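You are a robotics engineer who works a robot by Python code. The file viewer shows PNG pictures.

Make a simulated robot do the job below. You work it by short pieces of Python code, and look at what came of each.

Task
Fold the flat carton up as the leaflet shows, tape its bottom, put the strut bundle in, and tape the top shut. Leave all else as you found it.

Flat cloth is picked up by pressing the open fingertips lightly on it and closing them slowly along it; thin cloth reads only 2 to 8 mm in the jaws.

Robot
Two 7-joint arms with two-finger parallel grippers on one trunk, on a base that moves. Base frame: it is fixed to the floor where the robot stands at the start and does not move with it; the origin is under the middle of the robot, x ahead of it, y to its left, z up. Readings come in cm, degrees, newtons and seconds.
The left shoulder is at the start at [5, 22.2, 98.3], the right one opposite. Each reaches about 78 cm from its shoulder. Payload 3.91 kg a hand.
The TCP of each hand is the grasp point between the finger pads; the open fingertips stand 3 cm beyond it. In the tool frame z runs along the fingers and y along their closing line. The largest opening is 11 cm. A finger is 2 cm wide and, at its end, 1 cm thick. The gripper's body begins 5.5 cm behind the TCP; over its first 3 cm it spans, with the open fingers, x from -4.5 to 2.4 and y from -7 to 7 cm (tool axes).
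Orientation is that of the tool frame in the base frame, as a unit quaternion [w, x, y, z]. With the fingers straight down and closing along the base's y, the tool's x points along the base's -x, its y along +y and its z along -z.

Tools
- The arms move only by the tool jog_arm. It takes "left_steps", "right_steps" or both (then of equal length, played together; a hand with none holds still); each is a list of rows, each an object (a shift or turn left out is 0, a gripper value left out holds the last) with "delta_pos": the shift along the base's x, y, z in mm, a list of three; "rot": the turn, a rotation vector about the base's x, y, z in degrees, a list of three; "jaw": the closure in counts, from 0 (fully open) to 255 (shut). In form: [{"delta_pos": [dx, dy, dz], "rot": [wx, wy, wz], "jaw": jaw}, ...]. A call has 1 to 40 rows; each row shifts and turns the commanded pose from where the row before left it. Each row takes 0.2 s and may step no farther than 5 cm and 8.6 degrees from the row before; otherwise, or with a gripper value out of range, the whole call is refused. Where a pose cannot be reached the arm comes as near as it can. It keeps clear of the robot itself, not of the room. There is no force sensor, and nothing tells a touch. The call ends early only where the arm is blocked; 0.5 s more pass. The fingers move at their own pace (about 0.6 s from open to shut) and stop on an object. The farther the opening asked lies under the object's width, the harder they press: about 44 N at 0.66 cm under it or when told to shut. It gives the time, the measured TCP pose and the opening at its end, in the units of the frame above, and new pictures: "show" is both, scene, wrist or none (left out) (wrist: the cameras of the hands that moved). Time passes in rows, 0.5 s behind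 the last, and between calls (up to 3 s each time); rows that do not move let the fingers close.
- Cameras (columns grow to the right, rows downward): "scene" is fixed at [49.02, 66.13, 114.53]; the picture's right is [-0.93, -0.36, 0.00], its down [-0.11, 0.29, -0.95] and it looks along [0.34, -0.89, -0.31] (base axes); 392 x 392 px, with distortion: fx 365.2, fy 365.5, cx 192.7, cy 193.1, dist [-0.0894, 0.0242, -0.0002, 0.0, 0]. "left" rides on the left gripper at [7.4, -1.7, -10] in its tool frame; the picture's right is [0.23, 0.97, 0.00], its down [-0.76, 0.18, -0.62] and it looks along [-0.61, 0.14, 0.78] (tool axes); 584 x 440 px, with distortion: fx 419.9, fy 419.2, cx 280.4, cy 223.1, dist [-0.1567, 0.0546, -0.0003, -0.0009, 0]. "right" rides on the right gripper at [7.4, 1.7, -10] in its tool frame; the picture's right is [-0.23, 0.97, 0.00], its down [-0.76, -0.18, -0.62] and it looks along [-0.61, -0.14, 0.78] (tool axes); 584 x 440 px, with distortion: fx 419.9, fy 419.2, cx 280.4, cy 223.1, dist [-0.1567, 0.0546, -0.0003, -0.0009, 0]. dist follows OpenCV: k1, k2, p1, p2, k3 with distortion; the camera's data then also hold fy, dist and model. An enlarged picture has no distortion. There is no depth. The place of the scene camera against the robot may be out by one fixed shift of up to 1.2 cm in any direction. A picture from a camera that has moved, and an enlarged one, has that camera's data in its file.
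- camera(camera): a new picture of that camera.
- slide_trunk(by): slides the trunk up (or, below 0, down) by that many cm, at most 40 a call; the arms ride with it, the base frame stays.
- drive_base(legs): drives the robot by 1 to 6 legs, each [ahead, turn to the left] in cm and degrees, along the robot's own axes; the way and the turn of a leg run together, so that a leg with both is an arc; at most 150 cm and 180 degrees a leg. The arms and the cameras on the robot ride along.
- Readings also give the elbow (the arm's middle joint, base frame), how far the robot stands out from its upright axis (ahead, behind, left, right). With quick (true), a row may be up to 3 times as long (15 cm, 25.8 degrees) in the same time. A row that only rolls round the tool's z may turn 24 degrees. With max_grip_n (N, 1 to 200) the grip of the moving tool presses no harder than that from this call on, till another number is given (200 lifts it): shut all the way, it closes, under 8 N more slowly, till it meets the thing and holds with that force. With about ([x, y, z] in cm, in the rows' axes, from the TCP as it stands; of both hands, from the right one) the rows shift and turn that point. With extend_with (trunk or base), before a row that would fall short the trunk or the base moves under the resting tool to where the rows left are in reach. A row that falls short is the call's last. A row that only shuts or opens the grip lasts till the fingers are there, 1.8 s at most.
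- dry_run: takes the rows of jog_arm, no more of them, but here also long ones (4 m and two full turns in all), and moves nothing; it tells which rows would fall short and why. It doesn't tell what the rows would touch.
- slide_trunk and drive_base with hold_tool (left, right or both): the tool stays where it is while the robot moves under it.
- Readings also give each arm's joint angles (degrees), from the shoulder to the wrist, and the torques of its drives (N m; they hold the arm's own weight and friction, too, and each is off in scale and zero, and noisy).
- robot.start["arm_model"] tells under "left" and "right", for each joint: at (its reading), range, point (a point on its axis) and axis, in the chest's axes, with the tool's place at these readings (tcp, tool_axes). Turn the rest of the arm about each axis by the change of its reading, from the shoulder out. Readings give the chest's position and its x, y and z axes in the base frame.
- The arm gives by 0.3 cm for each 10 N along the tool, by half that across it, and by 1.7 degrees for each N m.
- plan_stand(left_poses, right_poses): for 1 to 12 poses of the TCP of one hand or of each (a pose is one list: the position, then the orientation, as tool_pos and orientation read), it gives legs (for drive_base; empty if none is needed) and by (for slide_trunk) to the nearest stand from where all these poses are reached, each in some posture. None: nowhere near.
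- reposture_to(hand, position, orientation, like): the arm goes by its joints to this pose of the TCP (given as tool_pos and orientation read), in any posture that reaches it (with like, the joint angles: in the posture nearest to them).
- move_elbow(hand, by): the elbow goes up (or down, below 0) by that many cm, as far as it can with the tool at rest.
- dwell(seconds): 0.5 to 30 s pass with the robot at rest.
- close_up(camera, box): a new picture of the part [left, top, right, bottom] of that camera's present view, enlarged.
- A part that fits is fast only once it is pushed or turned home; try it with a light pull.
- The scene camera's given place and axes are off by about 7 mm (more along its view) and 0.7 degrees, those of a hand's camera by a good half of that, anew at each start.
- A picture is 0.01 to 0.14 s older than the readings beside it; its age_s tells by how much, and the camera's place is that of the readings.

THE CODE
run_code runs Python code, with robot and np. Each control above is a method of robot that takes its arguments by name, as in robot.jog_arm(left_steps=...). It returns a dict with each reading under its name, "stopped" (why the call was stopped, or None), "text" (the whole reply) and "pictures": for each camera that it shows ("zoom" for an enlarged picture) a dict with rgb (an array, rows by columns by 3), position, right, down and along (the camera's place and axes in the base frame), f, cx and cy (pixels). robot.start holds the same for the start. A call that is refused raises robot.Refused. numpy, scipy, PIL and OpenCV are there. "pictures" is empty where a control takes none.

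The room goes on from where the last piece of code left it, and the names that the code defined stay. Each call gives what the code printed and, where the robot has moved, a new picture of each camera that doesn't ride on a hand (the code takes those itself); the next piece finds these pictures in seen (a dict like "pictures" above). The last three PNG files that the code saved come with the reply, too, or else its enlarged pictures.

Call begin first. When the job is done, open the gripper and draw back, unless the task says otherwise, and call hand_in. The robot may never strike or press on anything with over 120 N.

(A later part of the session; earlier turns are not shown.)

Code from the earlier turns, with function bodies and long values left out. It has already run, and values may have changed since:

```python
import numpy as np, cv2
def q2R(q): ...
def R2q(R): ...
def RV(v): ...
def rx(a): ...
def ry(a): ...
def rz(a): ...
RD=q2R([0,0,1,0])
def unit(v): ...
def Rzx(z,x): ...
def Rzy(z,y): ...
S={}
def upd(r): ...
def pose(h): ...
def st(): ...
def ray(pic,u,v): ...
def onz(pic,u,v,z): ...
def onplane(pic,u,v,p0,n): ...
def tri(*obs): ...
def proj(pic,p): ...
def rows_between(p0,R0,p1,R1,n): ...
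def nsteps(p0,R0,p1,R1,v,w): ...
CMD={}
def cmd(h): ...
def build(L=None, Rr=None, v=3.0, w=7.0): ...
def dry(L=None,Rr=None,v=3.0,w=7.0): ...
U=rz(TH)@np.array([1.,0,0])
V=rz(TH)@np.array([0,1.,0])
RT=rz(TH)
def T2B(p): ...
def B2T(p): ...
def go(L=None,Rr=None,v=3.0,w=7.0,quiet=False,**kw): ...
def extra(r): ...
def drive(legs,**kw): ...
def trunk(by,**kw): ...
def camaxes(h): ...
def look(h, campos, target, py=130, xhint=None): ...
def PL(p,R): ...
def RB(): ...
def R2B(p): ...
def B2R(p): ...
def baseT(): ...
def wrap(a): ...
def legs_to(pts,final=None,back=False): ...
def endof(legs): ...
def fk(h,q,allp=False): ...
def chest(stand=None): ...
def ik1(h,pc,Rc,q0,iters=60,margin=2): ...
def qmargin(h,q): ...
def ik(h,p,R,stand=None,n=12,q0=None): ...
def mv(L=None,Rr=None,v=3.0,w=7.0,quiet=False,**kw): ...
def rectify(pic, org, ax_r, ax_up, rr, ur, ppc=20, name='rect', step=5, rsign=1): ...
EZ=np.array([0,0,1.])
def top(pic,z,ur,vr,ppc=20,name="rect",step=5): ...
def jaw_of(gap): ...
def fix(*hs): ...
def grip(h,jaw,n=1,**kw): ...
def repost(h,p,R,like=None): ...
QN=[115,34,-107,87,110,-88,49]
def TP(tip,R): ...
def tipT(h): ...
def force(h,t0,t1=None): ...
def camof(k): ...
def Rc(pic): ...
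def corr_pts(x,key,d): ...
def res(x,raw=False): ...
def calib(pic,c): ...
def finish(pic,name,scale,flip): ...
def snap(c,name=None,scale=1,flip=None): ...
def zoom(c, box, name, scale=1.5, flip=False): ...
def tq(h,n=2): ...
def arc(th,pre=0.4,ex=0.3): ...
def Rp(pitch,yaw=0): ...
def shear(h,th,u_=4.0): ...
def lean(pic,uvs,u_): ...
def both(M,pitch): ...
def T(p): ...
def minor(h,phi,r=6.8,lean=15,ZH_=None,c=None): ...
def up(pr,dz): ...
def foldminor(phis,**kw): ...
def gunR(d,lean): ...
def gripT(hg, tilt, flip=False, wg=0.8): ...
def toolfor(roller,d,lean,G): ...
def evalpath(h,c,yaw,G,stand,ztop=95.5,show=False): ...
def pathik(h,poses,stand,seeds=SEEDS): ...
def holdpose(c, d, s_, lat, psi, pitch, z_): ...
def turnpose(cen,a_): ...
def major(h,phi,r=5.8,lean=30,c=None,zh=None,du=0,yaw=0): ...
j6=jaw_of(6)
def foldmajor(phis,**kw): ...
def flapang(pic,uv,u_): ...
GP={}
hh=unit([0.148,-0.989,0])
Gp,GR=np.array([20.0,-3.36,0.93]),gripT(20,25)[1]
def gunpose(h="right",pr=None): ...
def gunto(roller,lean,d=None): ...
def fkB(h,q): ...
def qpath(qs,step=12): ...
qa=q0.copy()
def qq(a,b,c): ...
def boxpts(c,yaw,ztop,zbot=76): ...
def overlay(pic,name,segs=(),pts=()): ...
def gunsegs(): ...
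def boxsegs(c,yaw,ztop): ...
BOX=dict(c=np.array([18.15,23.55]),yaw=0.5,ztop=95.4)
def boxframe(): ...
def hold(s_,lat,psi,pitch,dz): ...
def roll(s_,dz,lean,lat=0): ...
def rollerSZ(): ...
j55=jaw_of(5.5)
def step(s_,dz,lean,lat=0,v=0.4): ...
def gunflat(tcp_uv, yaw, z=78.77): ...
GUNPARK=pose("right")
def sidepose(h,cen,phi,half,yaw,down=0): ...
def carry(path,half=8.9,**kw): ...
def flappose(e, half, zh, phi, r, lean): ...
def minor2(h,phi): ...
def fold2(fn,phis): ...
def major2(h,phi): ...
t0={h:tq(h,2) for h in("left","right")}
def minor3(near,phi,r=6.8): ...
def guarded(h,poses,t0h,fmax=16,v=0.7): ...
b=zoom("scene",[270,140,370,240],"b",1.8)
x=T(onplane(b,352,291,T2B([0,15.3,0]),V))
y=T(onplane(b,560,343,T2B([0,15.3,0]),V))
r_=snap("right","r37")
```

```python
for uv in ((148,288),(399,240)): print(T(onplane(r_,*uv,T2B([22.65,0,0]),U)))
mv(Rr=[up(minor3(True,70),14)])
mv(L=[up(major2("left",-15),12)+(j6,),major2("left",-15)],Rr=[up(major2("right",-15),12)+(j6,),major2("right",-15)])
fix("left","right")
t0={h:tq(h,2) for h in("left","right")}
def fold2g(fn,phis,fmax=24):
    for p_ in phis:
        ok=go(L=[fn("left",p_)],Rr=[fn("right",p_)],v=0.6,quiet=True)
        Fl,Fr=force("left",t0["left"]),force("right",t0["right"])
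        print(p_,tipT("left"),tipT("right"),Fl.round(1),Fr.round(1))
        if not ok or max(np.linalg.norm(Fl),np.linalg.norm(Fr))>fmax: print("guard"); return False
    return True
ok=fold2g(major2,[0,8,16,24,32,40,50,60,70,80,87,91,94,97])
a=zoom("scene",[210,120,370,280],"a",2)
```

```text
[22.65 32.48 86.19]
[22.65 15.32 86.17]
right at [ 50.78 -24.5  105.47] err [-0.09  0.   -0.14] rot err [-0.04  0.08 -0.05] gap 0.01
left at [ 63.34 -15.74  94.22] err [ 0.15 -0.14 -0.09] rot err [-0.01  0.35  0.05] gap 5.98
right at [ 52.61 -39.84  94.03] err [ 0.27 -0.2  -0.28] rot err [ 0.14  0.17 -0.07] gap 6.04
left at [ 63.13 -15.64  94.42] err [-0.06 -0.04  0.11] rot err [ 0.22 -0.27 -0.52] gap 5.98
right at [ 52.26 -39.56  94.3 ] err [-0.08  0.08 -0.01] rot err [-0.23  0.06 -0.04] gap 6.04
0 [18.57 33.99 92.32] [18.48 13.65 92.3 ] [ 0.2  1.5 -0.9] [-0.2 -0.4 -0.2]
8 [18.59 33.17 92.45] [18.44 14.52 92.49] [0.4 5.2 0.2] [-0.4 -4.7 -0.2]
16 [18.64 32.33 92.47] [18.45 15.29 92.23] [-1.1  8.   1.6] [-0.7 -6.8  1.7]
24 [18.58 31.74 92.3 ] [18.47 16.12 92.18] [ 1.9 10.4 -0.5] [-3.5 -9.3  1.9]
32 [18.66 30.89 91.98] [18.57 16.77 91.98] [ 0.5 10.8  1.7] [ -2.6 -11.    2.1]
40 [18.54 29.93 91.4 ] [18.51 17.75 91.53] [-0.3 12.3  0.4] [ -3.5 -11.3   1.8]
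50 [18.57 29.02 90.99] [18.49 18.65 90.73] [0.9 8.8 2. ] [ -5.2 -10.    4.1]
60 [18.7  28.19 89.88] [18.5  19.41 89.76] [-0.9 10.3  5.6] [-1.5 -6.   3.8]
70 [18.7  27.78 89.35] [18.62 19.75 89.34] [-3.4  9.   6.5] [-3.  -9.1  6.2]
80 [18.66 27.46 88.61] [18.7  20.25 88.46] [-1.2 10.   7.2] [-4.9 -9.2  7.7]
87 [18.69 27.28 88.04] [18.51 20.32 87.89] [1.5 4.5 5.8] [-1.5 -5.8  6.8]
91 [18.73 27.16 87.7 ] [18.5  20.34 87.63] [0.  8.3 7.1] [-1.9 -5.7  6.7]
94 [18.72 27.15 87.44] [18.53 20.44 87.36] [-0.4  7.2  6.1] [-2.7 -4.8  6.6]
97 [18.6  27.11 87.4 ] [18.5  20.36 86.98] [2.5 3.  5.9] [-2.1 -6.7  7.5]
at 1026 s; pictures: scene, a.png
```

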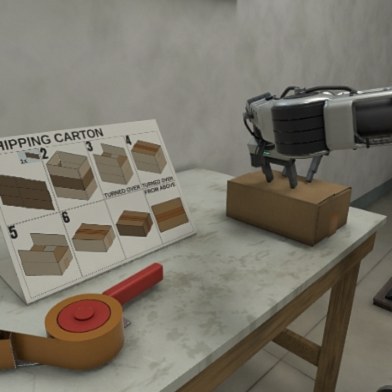

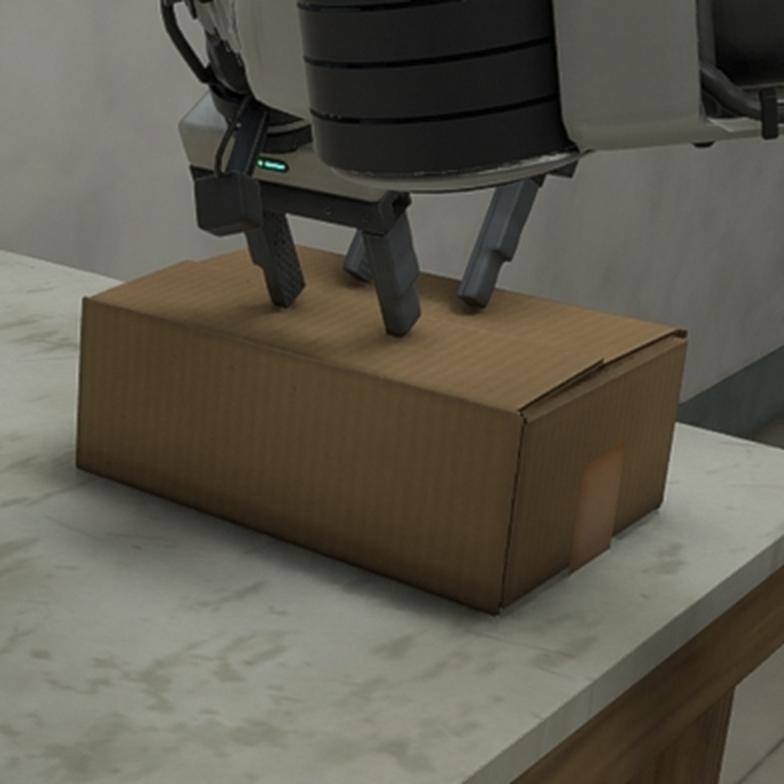

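```python
for p_ in (100,103,106):
    go(L=[major2("left",p_)],Rr=[major2("right",min(p_,101))],v=0.6,quiet=True)
    Fl,Fr=force("left",t0["left"]),force("right",t0["right"]); print(p_,tipT("left"),tipT("right"),Fl.round(1),Fr.round(1))
    if Fl[2]>12: break
a=zoom("scene",[270,160,370,260],"a",2)
l=snap("left","l36")
```

```text
100 [18.6  27.07 86.92] [18.6  20.44 86.94] [1.1 5.2 6.4] [-2.9 -7.1  9.9]
103 [18.58 27.15 86.94] [18.6  20.43 86.93] [2.  5.  9.5] [ 0.6 -4.4  9.8]
106 [18.57 27.15 86.93] [18.58 20.44 86.93] [-0.7  7.3 15.6] [-1.2 -6.9 10.8]
at 1027 s; pictures: scene, a.png, l36.png
```

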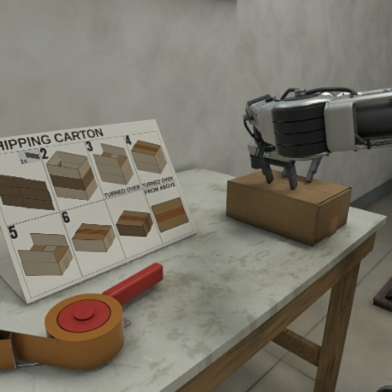

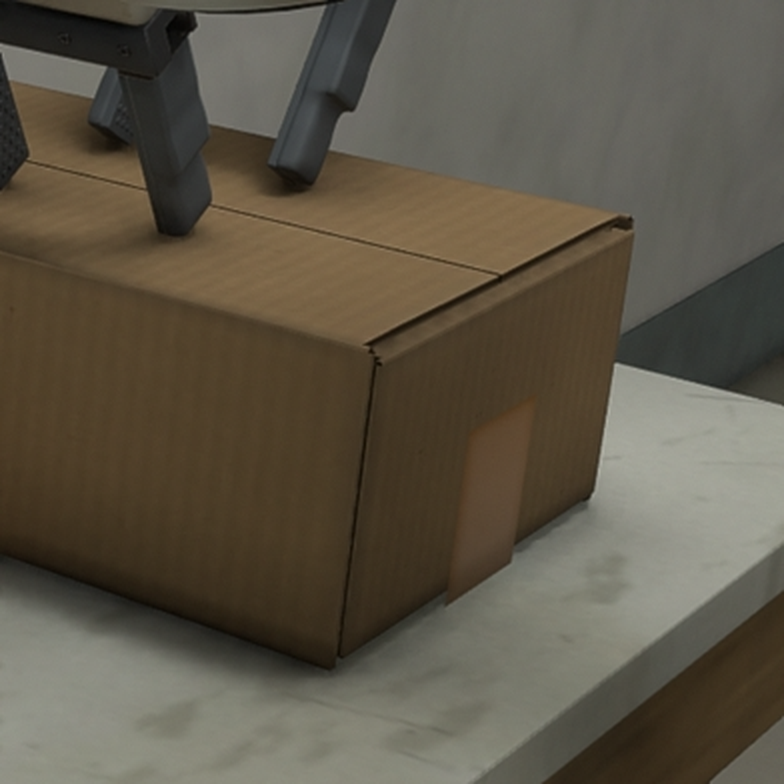

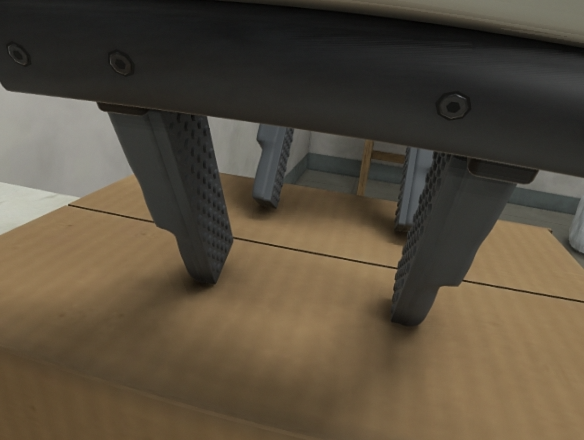

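```python
BOX["ztop"]=86.40
print(T(onz(l,69,205,86.4)),T(onz(l,583,302,86.4)))
upd(robot.dwell(seconds=25))
mv(L=[major2("left",p_) for p_ in (90,75,60)]+[up(major2("left",60),10)],Rr=[major2("right",p_) for p_ in (90,75,60)]+[up(major2("right",60),10)],v=1)
a=zoom("scene",[210,120,370,280],"a",2)
mv(L=[(R2B([38,22,112]),RB()@ry(-15)@RD,0)],Rr=[(R2B([38,-22,112]),RB()@ry(-15)@RD,0)])
drive([[-4,0]])
drive(legs_to([(-37,82)],0))
mv(L=[(T2B([0,104,108]),RT@rz(-40)@ry(0)@RD)],Rr=[(T2B([17,73,108]),RT@rz(90)@ry(5)@RD)])
ga=zoom("right",[170,165,380,440],"ga",1.6,flip=True)
gb=zoom("left",[245,140,495,310],"gb",1.6,flip=True)
```

```text
[30.82 23.97 86.4 ] [ 7.23 24.09 86.4 ]
left at [ 59.98 -22.39 102.41] err [-0.11  0.07  0.37] rot err [ 0.01 -0.24 -0.24] gap 5.99
right at [ 55.29 -32.78 102.44] err [-0.15 -0.01  0.4 ] rot err [-0.11 -0.16  0.08] gap 6.05
left at [ 54.03  -0.21 112.24] err [0.06 0.09 0.24] rot err [ 0.11 -0.13 -0.29] gap 10.99
right at [ 37.27 -41.23 112.44] err [-0.29 -0.1   0.44] rot err [-0.35  0.08 -0.13] gap 10.97
base 7.08 -4.96 -22.6 table [-36.92  23.64] 1.6999999999999993 stopped None 
base 31.62 49.36 -26.7 table [-36.91  83.25] -2.3999999999999986 stopped None 
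left at [ 73.89  53.04 108.05] err [ 0.09 -0.05  0.05] rot err [-0.12 -0.19  0.03] gap 10.99
right at [ 76.7   17.8  108.04] err [ 0.17 -0.04  0.04] rot err [-0.33  0.24  0.12] gap 10.97
at 1075 s; pictures: scene, a.png, ga.png, gb.png
```

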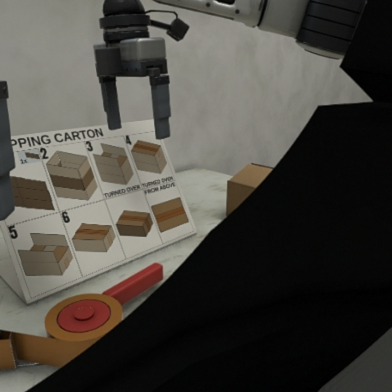

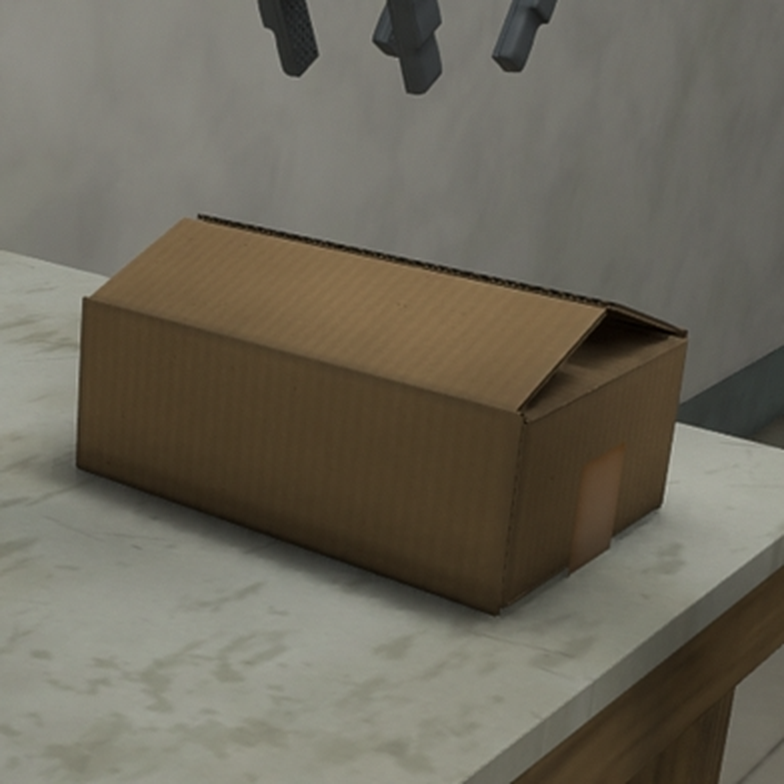

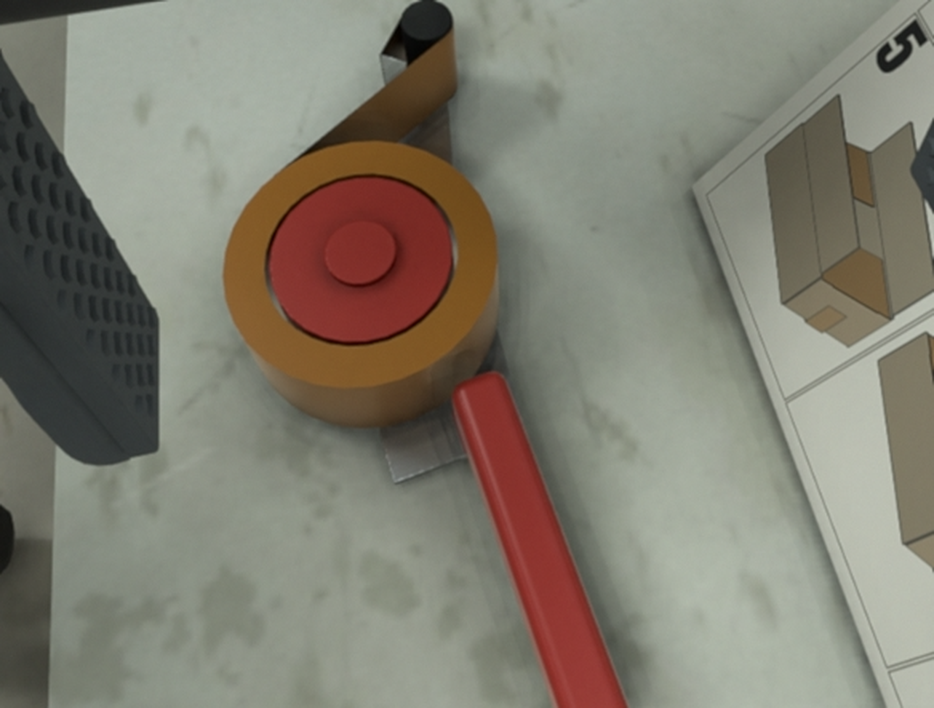

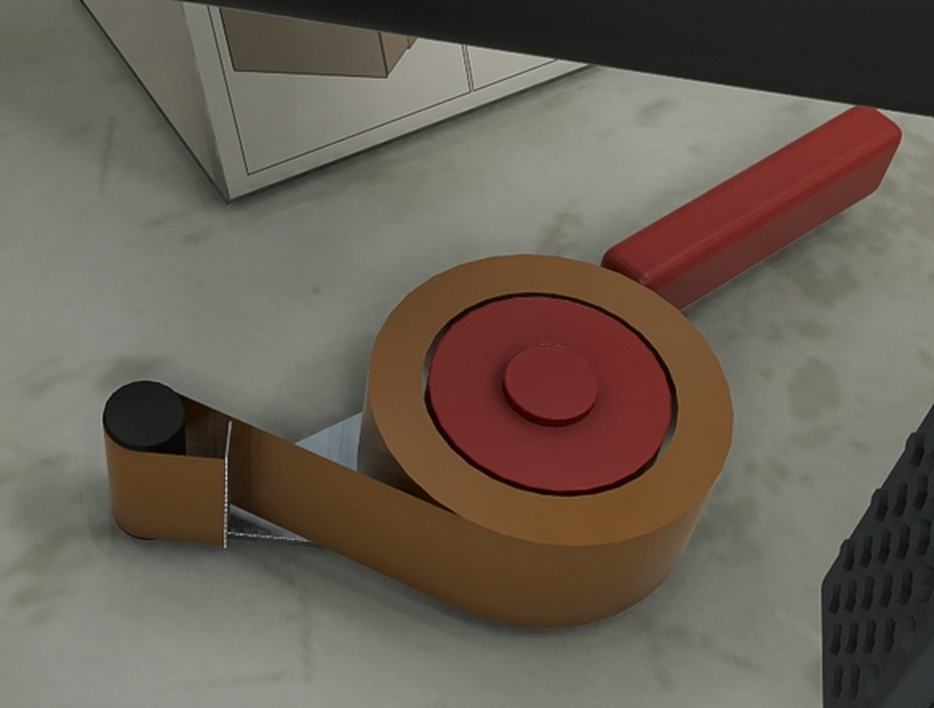

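```python
GP2={}
for nm,x,y in [("roller",(426,21),(144,413)),("hub",(360,252),(550,382)),("tooth",(382,53),(225,459)),("leaf",(693,188),(229,201))]:
    p,e=tri((ga,*x),(gb,*y)); GP2[nm]=T(p); print(nm,T(p),e,T(p)-GP[nm])
ang=np.degrees(np.arctan2(*(GP2["hub"]-GP2["roller"])[1::-1])-np.arctan2(*(GP["hub"]-GP["roller"])[1::-1])); print(ang)
hh2=rz(ang)@hh; ff2=np.cross(EZ,hh2)
Rgun0=RT@np.c_[hh2,ff2,EZ]; pgun0=T2B([*GP2["roller"][:2],78.77])
pgr,Rgr=pgun0+Rgun0@np.array([19.8,-3.35,0.88]),Rgun0@GR
print(T(pgr),T(GUNPARK[0]))
mv(L=[(T2B([0,104,112]),RT@rz(-40)@RD)],Rr=[(pgr-Rgr[:,2]*16+[0,0,2],Rgr,jaw_of(5))])
trunk(-5)
mv(Rr=[(pgr-Rgr[:,2]*3,Rgr)],v=2); fix("right")
mv(Rr=[(pgr,Rgr)],v=0.7)
grip("right",255)
GRASP2=pose("right")
gb=zoom("left",[245,130,495,300],"gb",1.6,flip=True)
overlay(gb,"gb",pts=[T2B(GP2[k]) for k in ("roller","hub","tooth")])
r_=snap("right","r38")
```

```text
roller [17.61 97.56 81.6 ] [0.1, 0.1] [-1.05  0.74  0.17]
hub [13.1 86.4 81.8] [0.16, 0.16] [-1.12  0.86  0.19]
tooth [15.29 96.17 81.47] [0.22, 0.22] [-1.04  0.85  0.15]
leaf [28.51 89.16 76.46] [0.14, 0.14] [-0.07 -0.01  0.1 ]
-0.5063649783713601
[17.05 77.48 79.65] [16.97 78.03 79.68]
left at [ 73.69  53.31 112.1 ] err [-0.11  0.22  0.1 ] rot err [-0.12 -0.19  0.03] gap 10.99
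right at [76.84 15.38 96.32] err [ 0.31 -0.03  0.17] rot err [-0.02 -0.25 -0.25] gap 5.02
chest [31.45, 49.29, 107.65] stopped None 
right at [77.96 20.8  82.09] err [-0.11  0.11 -0.28] rot err [-0.04  0.33 -0.2 ] gap 5.02
right at [78.12 20.61 82.61] err [ 0.05 -0.08  0.24] rot err [-0.47 -0.37  0.21] gap 5.02
right at [78.61 21.93 79.74] err [0.19 0.03 0.09] rot err [-0.36 -0.14  0.26] gap 5.02
right gap 2.18 pos [17.21 77.58 79.74] None
at 1081 s; pictures: scene, gb.png, r38.png
```

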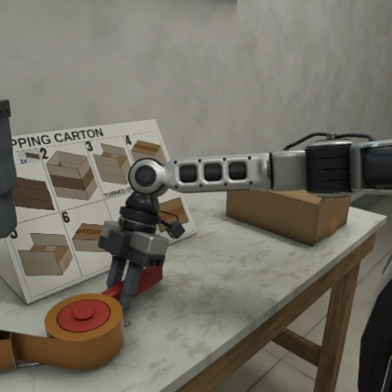

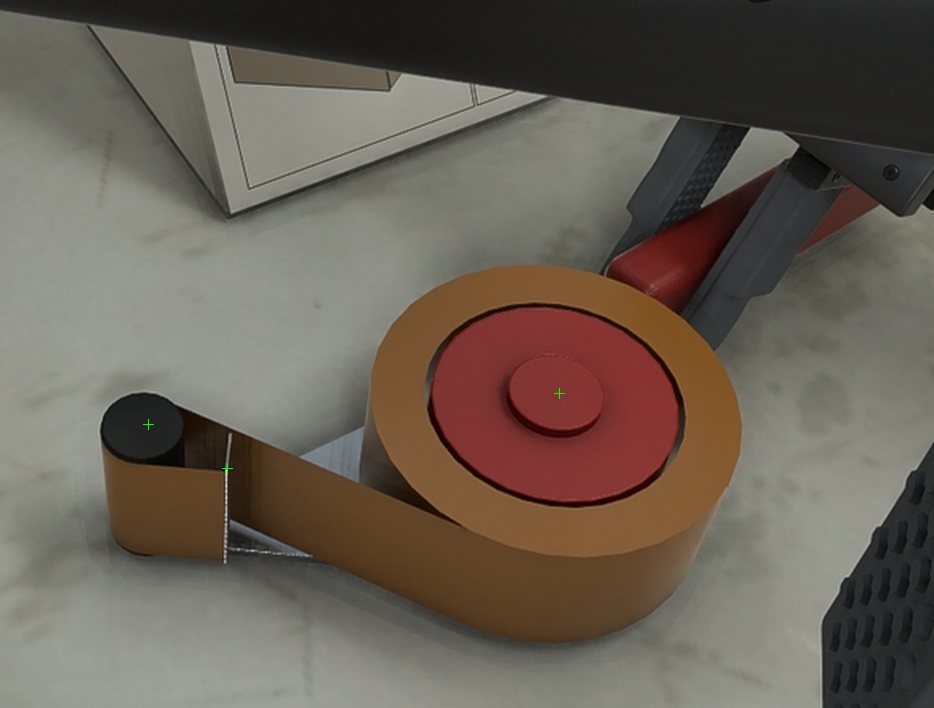

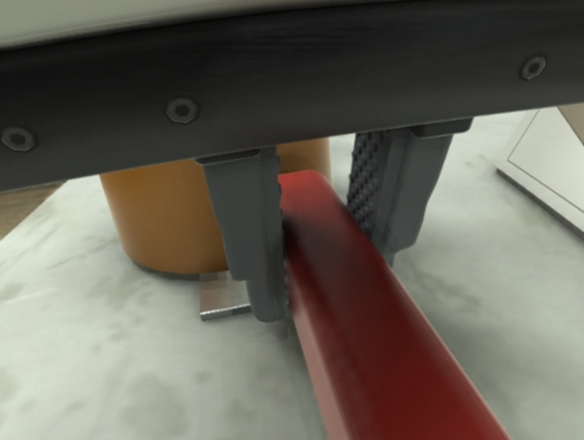

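```python
p,R=GRASP2
pg0=pgun0+RT@np.array([0.03,0.1,0])
GG=(Rgun0.T@(p-pg0),Rgun0.T@R); print(GG)
mv(Rr=[(pgr+[0,0,3],Rgr)],v=0.8)
mv(Rr=[(pgr+[0,0,12],Rgr),(T2B([8,62,103]),Rgr)],v=2)
trunk(8)
mv(L=[(R2B([35,38,117]),RB()@rz(10)@ry(-15)@RD)])
BOX.update(c=np.array([18.6,23.9]),yaw=0)
for vv in (27,32,36):
  for uB in (-48,-54):
    ps=[roll(3,1.2,16),roll(8,1.2,33),roll(13,1.2,50),roll(14.5,-1,57),roll(14.5,-5.6,57),roll(14.8,-5.5,37)]
    b=pathik("right",ps,(uB,vv,0,111),[[91,20,-80,45,-36,70,-85]])
    bl=pathik("left",[hold(6,6.9,60,45,0)],(uB,vv,0,111),[[82,23,-91,60,110,-48,-38]])
    print(vv,uB,b[0],[int(x[0][5]) for x in b[1]],[int(x[0][3]) for x in b[1]],bl[0],bl[1][0][0] if bl[1] else None)
  a_=pathik("right",[roll(-15.9,5,4),roll(-15.9,-4.7,4),roll(3,1.2,14)],(-24.5,vv,0,111),[[91,20,-80,45,-36,70,-85]]); al=pathik("left",[hold(8.5,0,30,60,0)],(-24.5,vv,0,111),[QN])
  print("A",a_[0],[x[0] for x in a_[1]],al)
```

```text
(array([19.82, -3.22,  0.97]), array([[ 0.91,  0.01, -0.42],
       [ 0.01, -1.  , -0.  ],
       [-0.42, -0.  , -0.91]]))
right at [78.64 21.88 82.92] err [ 0.22 -0.02  0.27] rot err [-0.68  0.01  0.54] gap 2.18
right at [ 64.02  11.44 103.28] err [ 0.21 -0.07  0.28] rot err [ 0.01 -0.35  0.57] gap 2.18
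chest [31.53, 49.26, 115.33] stopped None 
left at [ 80.05  67.68 116.91] err [ 0.09  0.1  -0.09] rot err [-0.39 -0.16  0.07] gap 10.99
27 -48 (6, 10) [62, 35, 9, -12, -15, 19] [53, 99, 127, 134, 130, 119] (1, 52) [ 83.  31. -95.  75. 104. -38. -25.]
27 -54 (0, 0) [] [] (1, 43) [ 80.  20. -88.  50. 112. -46. -42.]
A (3, 22) [array([ 95.,  20., -81.,  43., -35.,  73., -74.]), array([ 85.,  22., -82.,  47., -35.,  67., -81.]), array([ 97.,  58., -89., 122., -50.,  33., -52.])] ((1, 15), [(array([ 107.,   12., -115.,  129.,   57.,  -64.,   99.]), array([  9.,  54., 119.]))])
32 -48 (6, 11) [67, 41, 20, 11, 11, 25] [52, 98, 127, 133, 129, 118] (1, 47) [ 84.  24. -97.  73. 101. -36. -18.]
32 -54 (0, 0) [] [] (1, 36) [ 81.  13. -89.  47. 110. -44. -38.]
A (3, 22) [array([ 95.,  25., -81.,  42., -34.,  78., -76.]), array([ 85.,  27., -81.,  46., -34.,  72., -84.]), array([ 92.,  67., -83., 122., -44.,  41., -61.])] ((1, 23), [(array([ 109.,    2., -114.,  121.,   61.,  -62.,  101.]), array([  9.,  53., 120.]))])
36 -48 (6, 13) [72, 46, 27, 18, 18, 31] [50, 96, 125, 131, 127, 117] (1, 41) [ 85.  18. -99.  69.  99. -35. -14.]
36 -54 (0, 0) [] [] (1, 29) [ 81.   6. -90.  41. 110. -43. -37.]
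A (3, 24) [array([ 95.,  27., -80.,  39., -34.,  83., -79.]), array([ 85.,  29., -81.,  43., -34.,  77., -87.]), array([ 88.,  73., -79., 120., -39.,  48., -68.])] ((1, 17), [(array([ 109.,   -6., -113.,  113.,   65.,  -61.,  100.]), array([  9.,  53., 120.]))])
at 1090 s; pictures: scene
```

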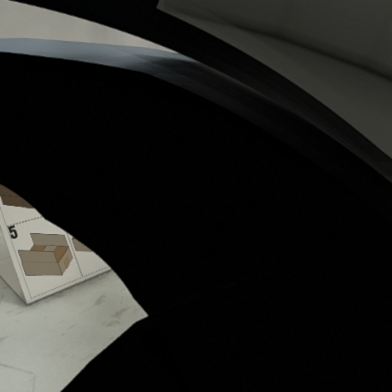

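```python
drive(legs_to([(-52,35,True)],0))
trunk(4)
R0=Rgr
mv(Rr=[(R2B([48,-18,119]),RB()@RT.T@R0)],v=2.5)
q0=np.array(S["right_joint angles"]); print(q0)
qa[:4]=[85,55,-70,90]
QS=[q0,qq(100,-55,-50),qq(30,-30,-50),qq(-10,-20,-50),qq(-10,20,-50),qq(-55,45,-50)]
Rt=gunto([0,0,0],0)[1]
wps=[fkB("right",q) for q in qpath(QS,10)]+[(R2B([52,-12,120]),Rt)]
k=len(wps)//2
mv(Rr=wps[:k],v=3,w=8); print(S["right_joint angles"])
mv(Rr=wps[k:],v=3,w=8)
r_=snap("right","r39",flip=True)
st()
```

```text
base -2.75 11.18 -25.5 table [-52.52  34.31] -1.1999999999999993 stopped None 
chest [-2.72, 10.82, 119.19] stopped None 
right at [ 33.02 -25.74 119.18] err [0.19 0.   0.18] rot err [ 0.02 -0.2  -0.05] gap 2.18
[ 100.8   41.7  -73.4   79.6  115.6 -100.1  -51.7]
right at [ 44.55 -43.95 127.36] err [-0.01 -0.01  0.05] rot err [0.21 0.3  0.05] gap 2.18
[84.4, 55.2, -69.7, 90.2, 19.8, -27.4, -49.8]
right at [ 38.85 -21.93 120.09] err [-0.17  0.11  0.09] rot err [ 0.36 -0.13  0.12] gap 2.18
left p [ 45.39  29.92 120.98] x [-0.93  0.26 -0.26] y [ 0.27  0.96 -0.  ] z [ 0.25 -0.07 -0.97] gap 10.99 
   q [121.1, 80.8, -82.4, 113.7, 100.3, -111.8, 44.3] el [29.41, 52.26, 123.35]
right p [ 38.85 -21.93 120.09] x [0.16 0.38 0.91] y [ 0.91 -0.41  0.01] z [ 0.37  0.83 -0.41] gap 2.18 
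   q [98.4, 45.4, -87.3, 77.1, -27.9, 67.2, -67.3] el [3.4, -38.64, 123.01]
t 1113.0 base [-2.75, 11.17, -25.5] chest [-2.82, 10.81, 119.6] stopped None
at 1113 s; pictures: scene, r39.png
```

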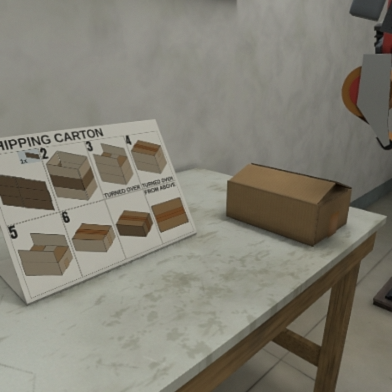

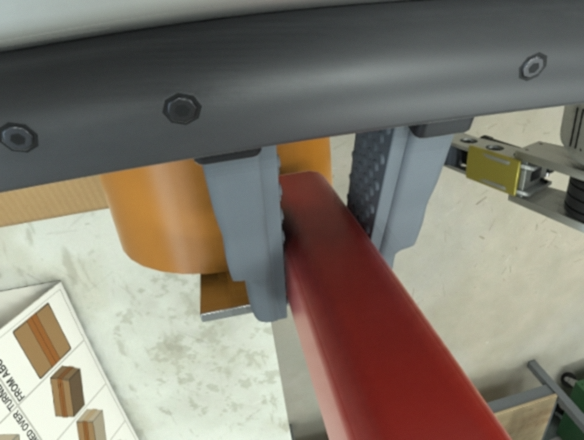

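```python
mv(Rr=[(R2B([52,-12,123]),Rt)])
drive(legs_to([(-24.6,34.3)],0))
trunk(-7.5)
mv(Rr=[roll(-15,7,4)])
mv(L=[(T2B([14,52,104]),RT@rz(-88)@ry(-33)@RD)])
fix("right")
l=snap("left","l37",1.5)
a=zoom("scene",[190,90,370,270],"a",2)
overlay(l,"l37",gunsegs()+boxsegs(BOX["c"],0,86.35)); overlay(a,"a",gunsegs()+boxsegs(BOX["c"],0,86.35))
st()
```

```text
right at [ 38.91 -21.84 123.05] err [-0.11  0.21  0.05] rot err [-0.02  0.11  0.01] gap 2.18
base 22.96 -0.99 -25.1 table [-24.08  33.79] -0.8000000000000007 stopped None 
chest [23.04, -1.02, 112.0] stopped None 
right at [ 72.68 -35.24 113.29] err [-0.05  0.14 -0.1 ] rot err [0.23 0.4  0.02] gap 2.18
left at [ 65.26  -0.11 104.  ] err [ 0.1  -0.04  0.  ] rot err [-0.12 -0.18  0.08] gap 10.99
right at [ 72.68 -35.44 113.44] err [-0.05 -0.06  0.05] rot err [ 0.06 -0.21  0.12] gap 2.18
left p [ 65.25  -0.06 103.99] x [ 0.32  0.78 -0.55] y [ 0.93 -0.37  0.  ] z [-0.2  -0.51 -0.84] gap 10.99 
   q [100.8, 69.5, -86.6, 117.6, 119.9, -73.9, -38.9] el [59.74, 36.32, 114.52]
right p [ 72.68 -35.44 113.44] x [0.1  0.41 0.91] y [ 0.91 -0.41  0.08] z [ 0.4   0.82 -0.42] gap 2.18 
   q [97.9, 28.8, -85.2, 48.1, -29.4, 76.4, -76.0] el [36.95, -45.89, 115.89]
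t 1123.8 base [23.01, -1.01, -25.1] chest [23.09, -1.14, 112.0] stopped None
at 1124 s; pictures: scene, l37.png, a.png
```

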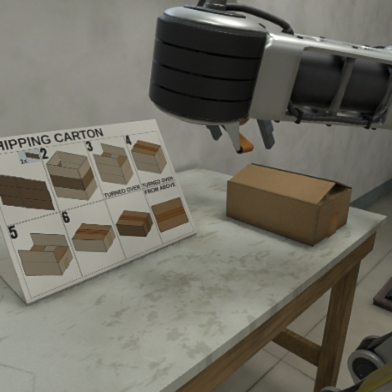

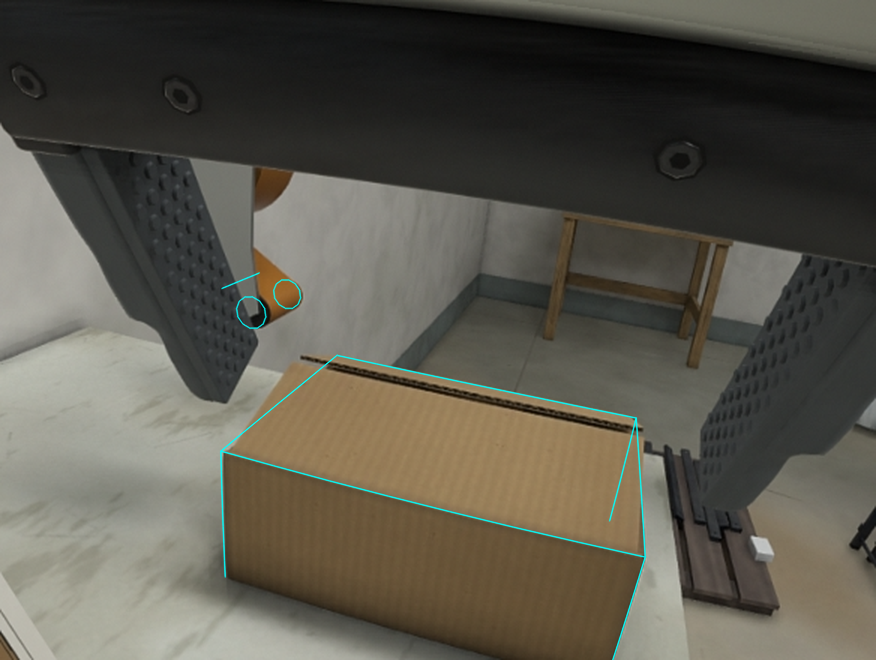

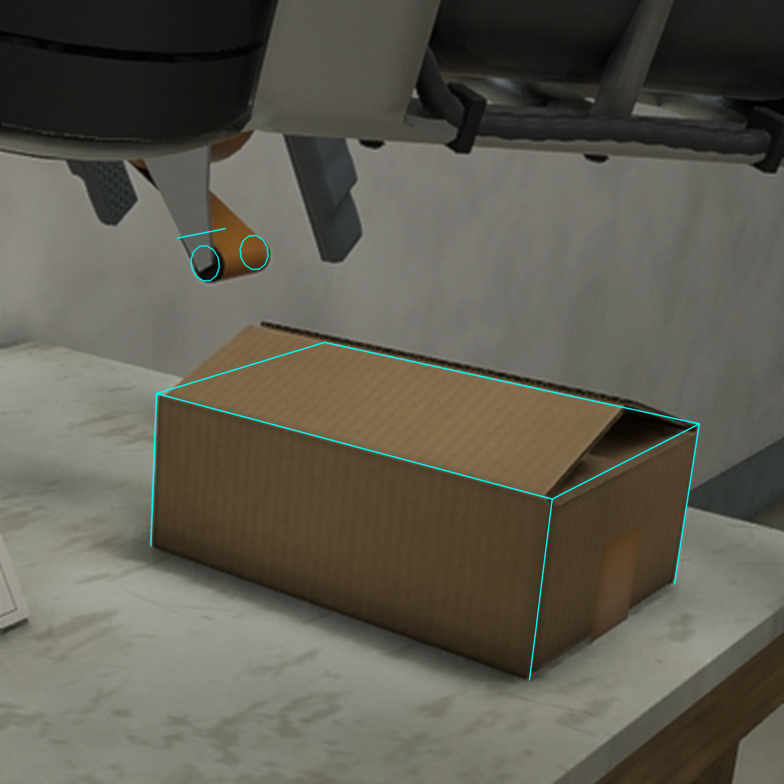

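```python
mv(L=[(T2B([9,40,103]),RT@rz(-50)@ry(-30)@RD,j55),hold(9,0,30,60,6)+(j55,)])
fix("left")
mv(L=[hold(9,0,30,60,3)],v=1)
t0["left"]=tq("left",3)
for dz in (1.5,0.5,0,-0.25,-0.5,-0.75,-1.0):
    go(L=[hold(9,0,30,60,dz)],v=0.5,quiet=True); Fl=force("left",t0["left"]); print(dz,tipT("left"),Fl)
    if Fl[2]>17: break
l=snap("left","l38")
mv(Rr=[roll(-15.9,5,4),roll(-15.9,-4.7,4)],v=1.2)
fix("right")
print(rollerSZ(),S["right_joint angles"])
t0["right"]=tq("right",3)
for s_ in (-15.2,-14.8,-14.5,-14.2,-13.9,-13.6,-13.3):
    m,Fr=step(s_,-4.7,4,v=0.3)
    if m[3]-4>1.7: break
```

```text
left at [ 48.84 -22.79  95.25] err [ 0.13 -0.14 -0.22] rot err [ 0.33 -0.12  0.08] gap 5.46
left at [ 48.66 -22.54  95.59] err [-0.05  0.11  0.12] rot err [-0.36  0.11  0.13] gap 5.46
left at [ 48.62 -22.18  92.67] err [-0.09  0.47  0.2 ] rot err [-0.23  0.3   0.01] gap 5.46
1.5 [ 9.61 24.13 88.72] [-1.74  0.23  3.43]
0.5 [ 9.47 23.98 87.81] [1.42 1.46 4.92]
0 [ 9.5  24.02 87.26] [1.24 2.3  7.46]
-0.25 [ 9.56 23.94 87.07] [0.74 0.61 5.11]
-0.5 [ 9.49 24.01 86.87] [0.09 2.21 8.65]
-0.75 [ 9.48 23.99 86.86] [1.05 0.02 9.66]
-1.0 [ 9.47 23.99 86.84] [ 1.92  1.43 15.92]
right at [ 73.39 -36.08 101.82] err [-0.16 -0.33  0.13] rot err [ 0.09 -0.31 -0.04] gap 2.18
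right at [ 73.68 -35.77 101.73] err [ 0.13 -0.02  0.04] rot err [-0.02 -0.26  0.07] gap 2.18
[-16.11  -4.67   0.07   4.25] [85.0, 27.8, -84.1, 46.3, -31.3, 72.1, -87.2]
cmd [-15.2  -4.7   4. ] got [-15.32  -4.71   0.2    3.81] dlean -0.2 Fr [ 0.  -0.  -0.9] Fl [ 1.1 -0.4 12.1] 2.18
cmd [-14.8  -4.7   4. ] got [-14.89  -4.78   0.16   3.98] dlean -0.0 Fr [ 0.2  0.5 -0.3] Fl [ 0.8  0.6 14.1] 2.18
cmd [-14.5  -4.7   4. ] got [-14.63  -4.7    0.14   3.89] dlean -0.1 Fr [-1.8 -0.9  0.9] Fl [ 1.4  1.1 13.4] 2.18
cmd [-14.2  -4.7   4. ] got [-14.51  -4.77   0.26   4.46] dlean 0.5 Fr [0.3 0.2 1. ] Fl [ 1.6 -0.5 12.6] 2.18
cmd [-13.9  -4.7   4. ] got [-14.47  -4.62   0.2    5.03] dlean 1.0 Fr [ 1.3 -1.4  2.6] Fl [-0.5  1.6 12.5] 2.18
cmd [-13.6  -4.7   4. ] got [-14.52  -4.83   0.21   5.68] dlean 1.7 Fr [ 4.3 -0.3  2.1] Fl [ 1.3 -1.1 13.5] 2.18
cmd [-13.3  -4.7   4. ] got [-14.38  -4.78   0.23   6.04] dlean 2.0 Fr [7.1 1.  2.2] Fl [ 0.3 -0.7 13.1] 2.18
at 1142 s; pictures: scene, l38.png
```

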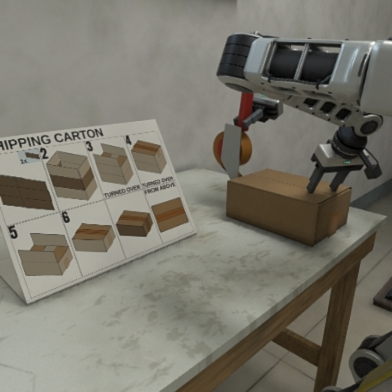

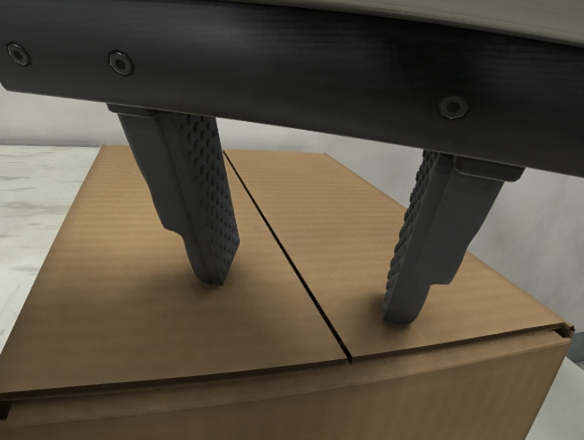

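```python
import inspect
print(rollerSZ(), baseT())
zoom("scene",[210,120,370,280],"z1")
```

```text
[-14.38  -4.78   0.23   6.04] (np.float64(-24.026631431959085), np.float64(33.796999601041456), -0.8000000000000007)
at 1142 s; pictures: z1.png
```

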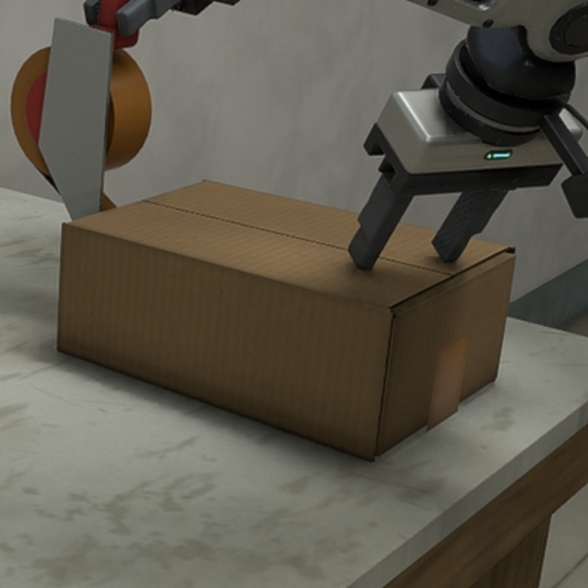

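```python
go(L=[hold(9,0,30,60,-1.15)],v=0.4,w=3,quiet=True)
for dz in (-4,-3,-2,-1):
    step(-13.45,dz,4,lat=-0.15)
zoom("scene",[210,120,370,280],"z1")
```

```text
cmd [-13.45  -4.     4.  ] got [-14.35  -3.98  -0.19   5.77] dlean 1.8 Fr [ 3.6 -2.2  1.1] Fl [ 1.9  3.  18. ] 2.18
cmd [-13.45  -3.     4.  ] got [-14.52  -3.11  -0.05   5.9 ] dlean 1.9 Fr [ 4.6 -0.2  0.7] Fl [ 2.2  1.6 17.5] 2.18
cmd [-13.45  -2.     4.  ] got [-14.36  -2.12  -0.03   5.9 ] dlean 1.9 Fr [6.3 0.7 0.9] Fl [ 1.8  2.7 18.4] 2.18
cmd [-13.45  -1.     4.  ] got [-14.38  -1.17  -0.03   5.77] dlean 1.8 Fr [ 2.8 -1.6  1.7] Fl [ 1.3  4.2 20.2] 2.18
at 1146 s; pictures: scene, z1.png
```

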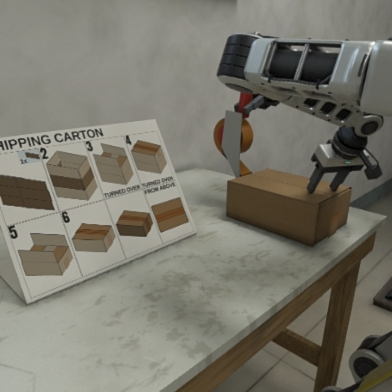

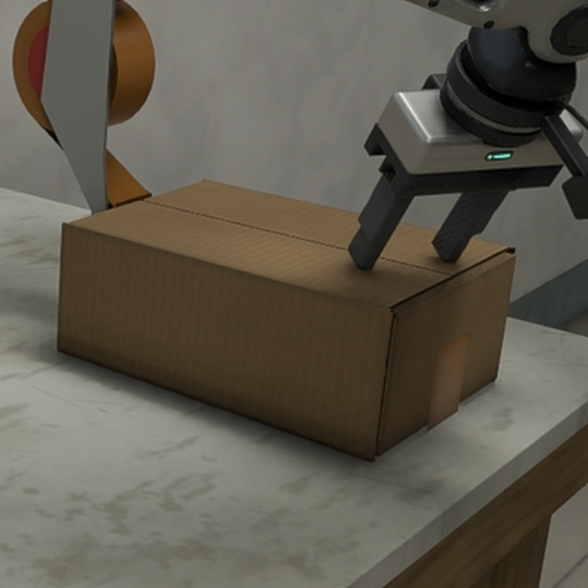

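```python
for a in [(-13.7,-0.3,4),(-13.65,0.2,4),(-13.5,0.55,5),(-13.1,0.8,6),(-12.6,0.85,7),(-11.5,0.85,8),(-10,0.85,10)]:
    m,Fr=step(*a,lat=-0.1)
    if abs(m[3]-a[2])>4: print("too much"); break
zoom("scene",[210,120,370,280],"z1")
```

```text
cmd [-13.7  -0.3   4. ] got [-14.38  -0.64  -0.04   5.24] dlean 1.2 Fr [ 1.1 -1.7  1.2] Fl [ 2.6  2.  17.8] 2.18
cmd [-13.65   0.2    4.  ] got [-14.39   0.28   0.05   4.98] dlean 1.0 Fr [ 0.3 -1.5  2.4] Fl [ 2.4  2.1 17.3] 2.18
cmd [-13.5    0.55   5.  ] got [-13.68   0.65   0.05   5.28] dlean 0.3 Fr [ 0.7 -0.3  2.7] Fl [ 3.2  1.9 16.5] 2.18
cmd [-13.1   0.8   6. ] got [-13.5    0.81   0.07   6.64] dlean 0.6 Fr [1.4 0.1 2.7] Fl [ 2.6  2.3 16.9] 2.18
cmd [-12.6    0.85   7.  ] got [-13.     1.09   0.06   8.16] dlean 1.2 Fr [1.6 0.1 6.9] Fl [ 2.2  3.1 17.3] 2.18
cmd [-11.5    0.85   8.  ] got [-11.53   1.16   0.14   8.42] dlean 0.4 Fr [-0.3  0.2 10.9] Fl [ 3.7  1.5 16.4] 2.18
cmd [-10.     0.85  10.  ] got [-10.13   1.24  -0.1   10.24] dlean 0.2 Fr [-0.2  0.5 11.8] Fl [ 3.3  1.8 16.9] 2.18
at 1153 s; pictures: scene, z1.png
```

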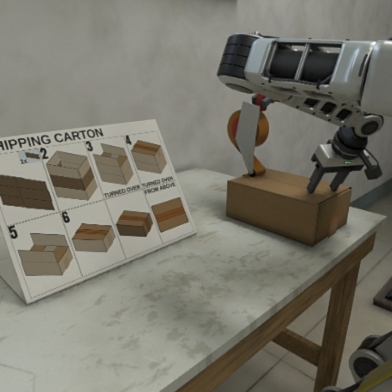

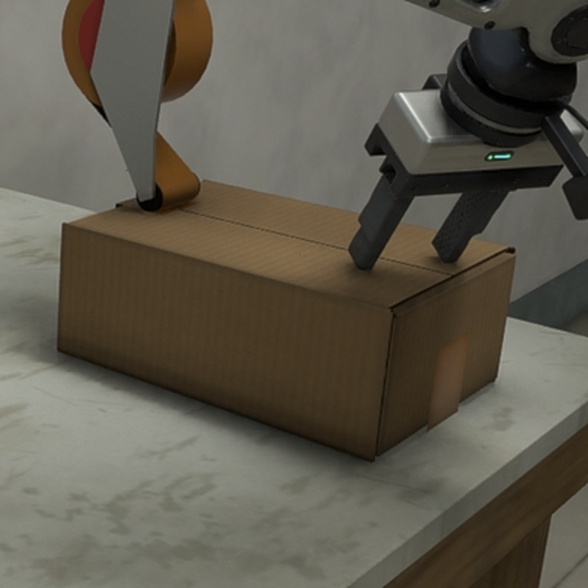

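```python
for a in [(-8,0.92,11),(-6,0.95,12),(-4,0.95,13)]:
    m,Fr=step(*a,lat=-0.05,v=0.6)
    if abs(m[3]-a[2])>4: print("too much"); break
zoom("scene",[210,120,370,280],"z1")
zoom("scene",[225,150,305,210],"z2")
```

```text
cmd [-8.    0.92 11.  ] got [-8.15  1.22  0.12 11.41] dlean 0.4 Fr [-1.8 -0.3 14.6] Fl [ 3.4  2.7 17. ] 2.18
cmd [-6.    0.95 12.  ] got [-6.11  1.28  0.15 12.28] dlean 0.3 Fr [-3.  -2.3 14.2] Fl [ 3.8  2.3 16.8] 2.18
cmd [-4.    0.95 13.  ] got [-4.23  1.29  0.1  13.4 ] dlean 0.4 Fr [-1.2  0.4 14.6] Fl [ 3.5  2.  17.3] 2.18
at 1157 s; pictures: scene, z1.png, z2.png
```

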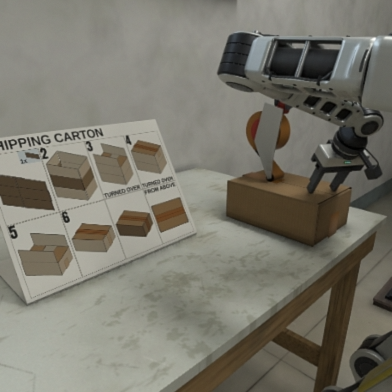

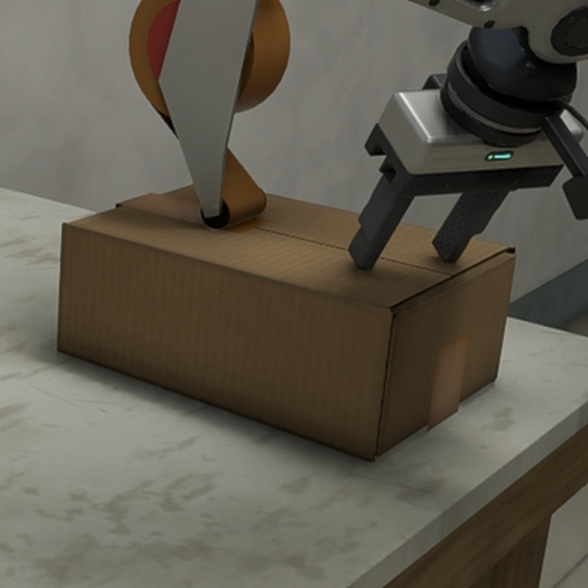

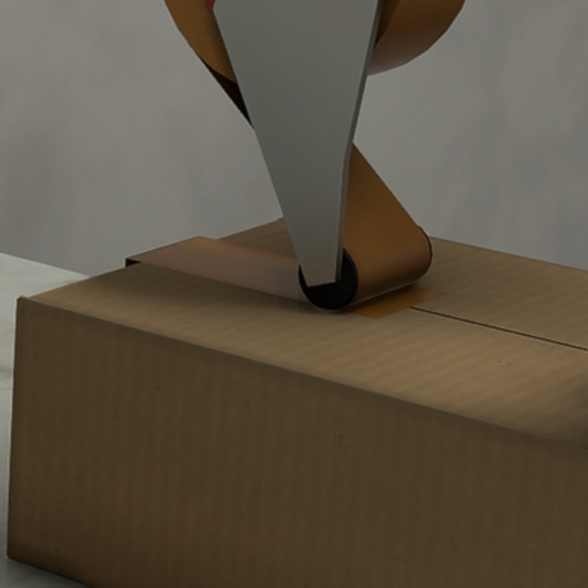

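```python
for a in [(-2,0.95,13.5),(0,0.95,14),(1.5,0.95,14),(2.6,0.95,14)]:
    m,Fr=step(*a,lat=-0.1,v=0.6)
    if abs(m[3]-a[2])>4: print("too much"); break
zoom("scene",[210,120,370,280],"z1")
```

```text
cmd [-2.    0.95 13.5 ] got [-2.31  1.28  0.07 14.06] dlean 0.6 Fr [-2.2 -0.3 18.8] Fl [ 2.8  2.2 16.6] 2.18
cmd [ 0.    0.95 14.  ] got [-0.27  1.38 -0.14 14.63] dlean 0.6 Fr [-2.9 -1.3 20.9] Fl [ 3.3  1.8 16.5] 2.18
cmd [ 1.5   0.95 14.  ] got [ 1.4   1.28 -0.03 14.49] dlean 0.5 Fr [-3.5 -1.2 20.7] Fl [ 3.5  1.7 15.9] 2.18
cmd [ 2.6   0.95 14.  ] got [ 2.46  1.16  0.06 14.49] dlean 0.5 Fr [-4.3 -2.2 22.3] Fl [ 2.8  2.  17. ] 2.18
at 1160 s; pictures: scene, z1.png
```

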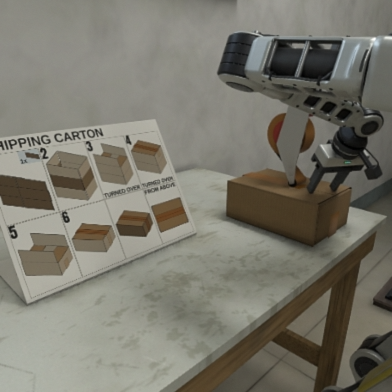

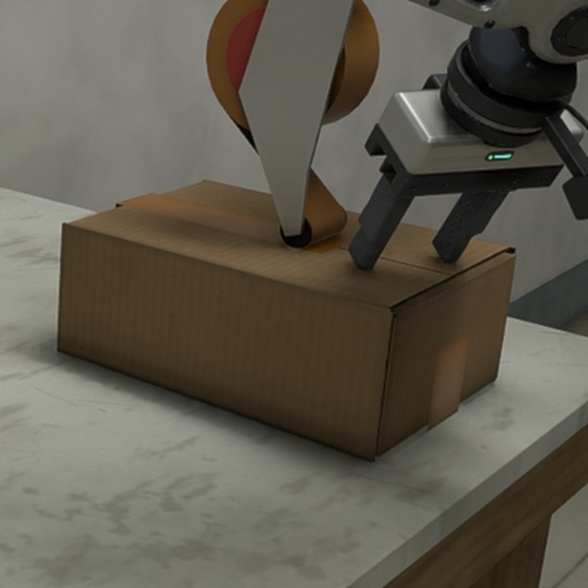

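```python
mv(L=[hold(9,0,30,60,1.5)],v=1.0,w=3)
zoom("scene",[210,120,370,280],"z1")
mv(L=[hold(10,3,35,60,4)],v=1.5,w=4)
p,R=hold(8,14,65,50,6)
mv(L=[(p,R,jaw_of(4))],v=2,w=5)
print(rollerSZ())
zoom("scene",[210,120,370,280],"z2")
```

```text
left at [ 48.65 -22.42  91.49] err [-0.06  0.23  0.52] rot err [-0.46  0.17  0.11] gap 5.46
left at [ 49.06 -19.19  93.78] err [-0.08  0.24  0.31] rot err [-0.56  0.17 -0.06] gap 5.46
left at [55.82 -9.46 95.57] err [-0.41  0.13  0.26] rot err [-0.2   0.48  0.16] gap 4.05
[ 2.48  1.25 -0.02 14.28]
at 1164 s; pictures: scene, z1.png, z2.png
```

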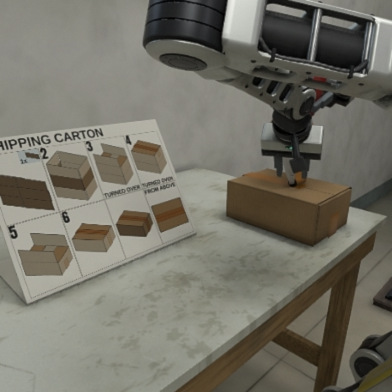

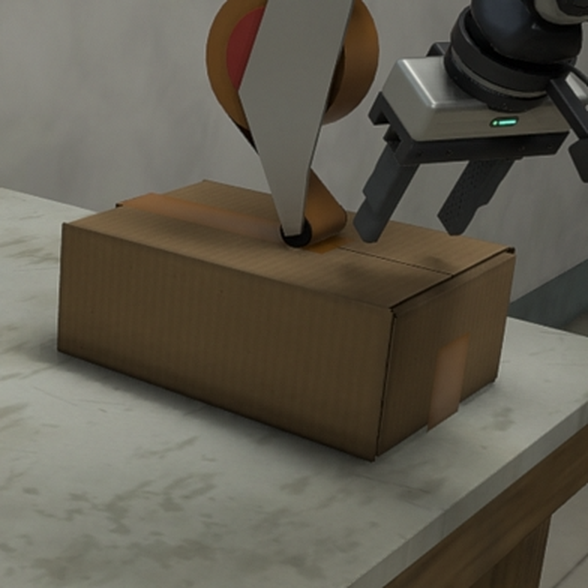

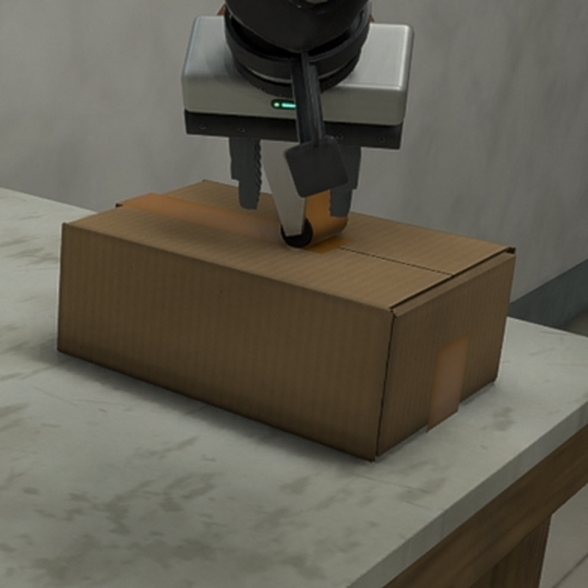

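```python
drive([[-12,0]],hold_tool="right"); print(rollerSZ(), S["right_joint angles"])
drive([[-12,0]],hold_tool="right"); print(rollerSZ(), S["right_joint angles"])
print(S["chest position"] if "chest position" in S else chest()[0])
zoom("scene",[210,120,370,280],"z1")
```

```text
base 11.95 4.25 -25.0 table [-36.27  34.04] -0.6999999999999993 stopped None 
[ 2.82  1.32  0.14 14.06] [79.7, 49.7, -71.8, 89.7, -44.4, 56.9, -74.3]
base 0.87 9.62 -25.0 table [-48.58  34.37] -0.6999999999999993 stopped None 
[ 2.72  1.29  0.18 13.81] [85.0, 24.7, -69.9, 41.1, -44.0, 76.0, -89.8]
[1.01, 9.17, 113.62]
at 1170 s; pictures: scene, z1.png
```

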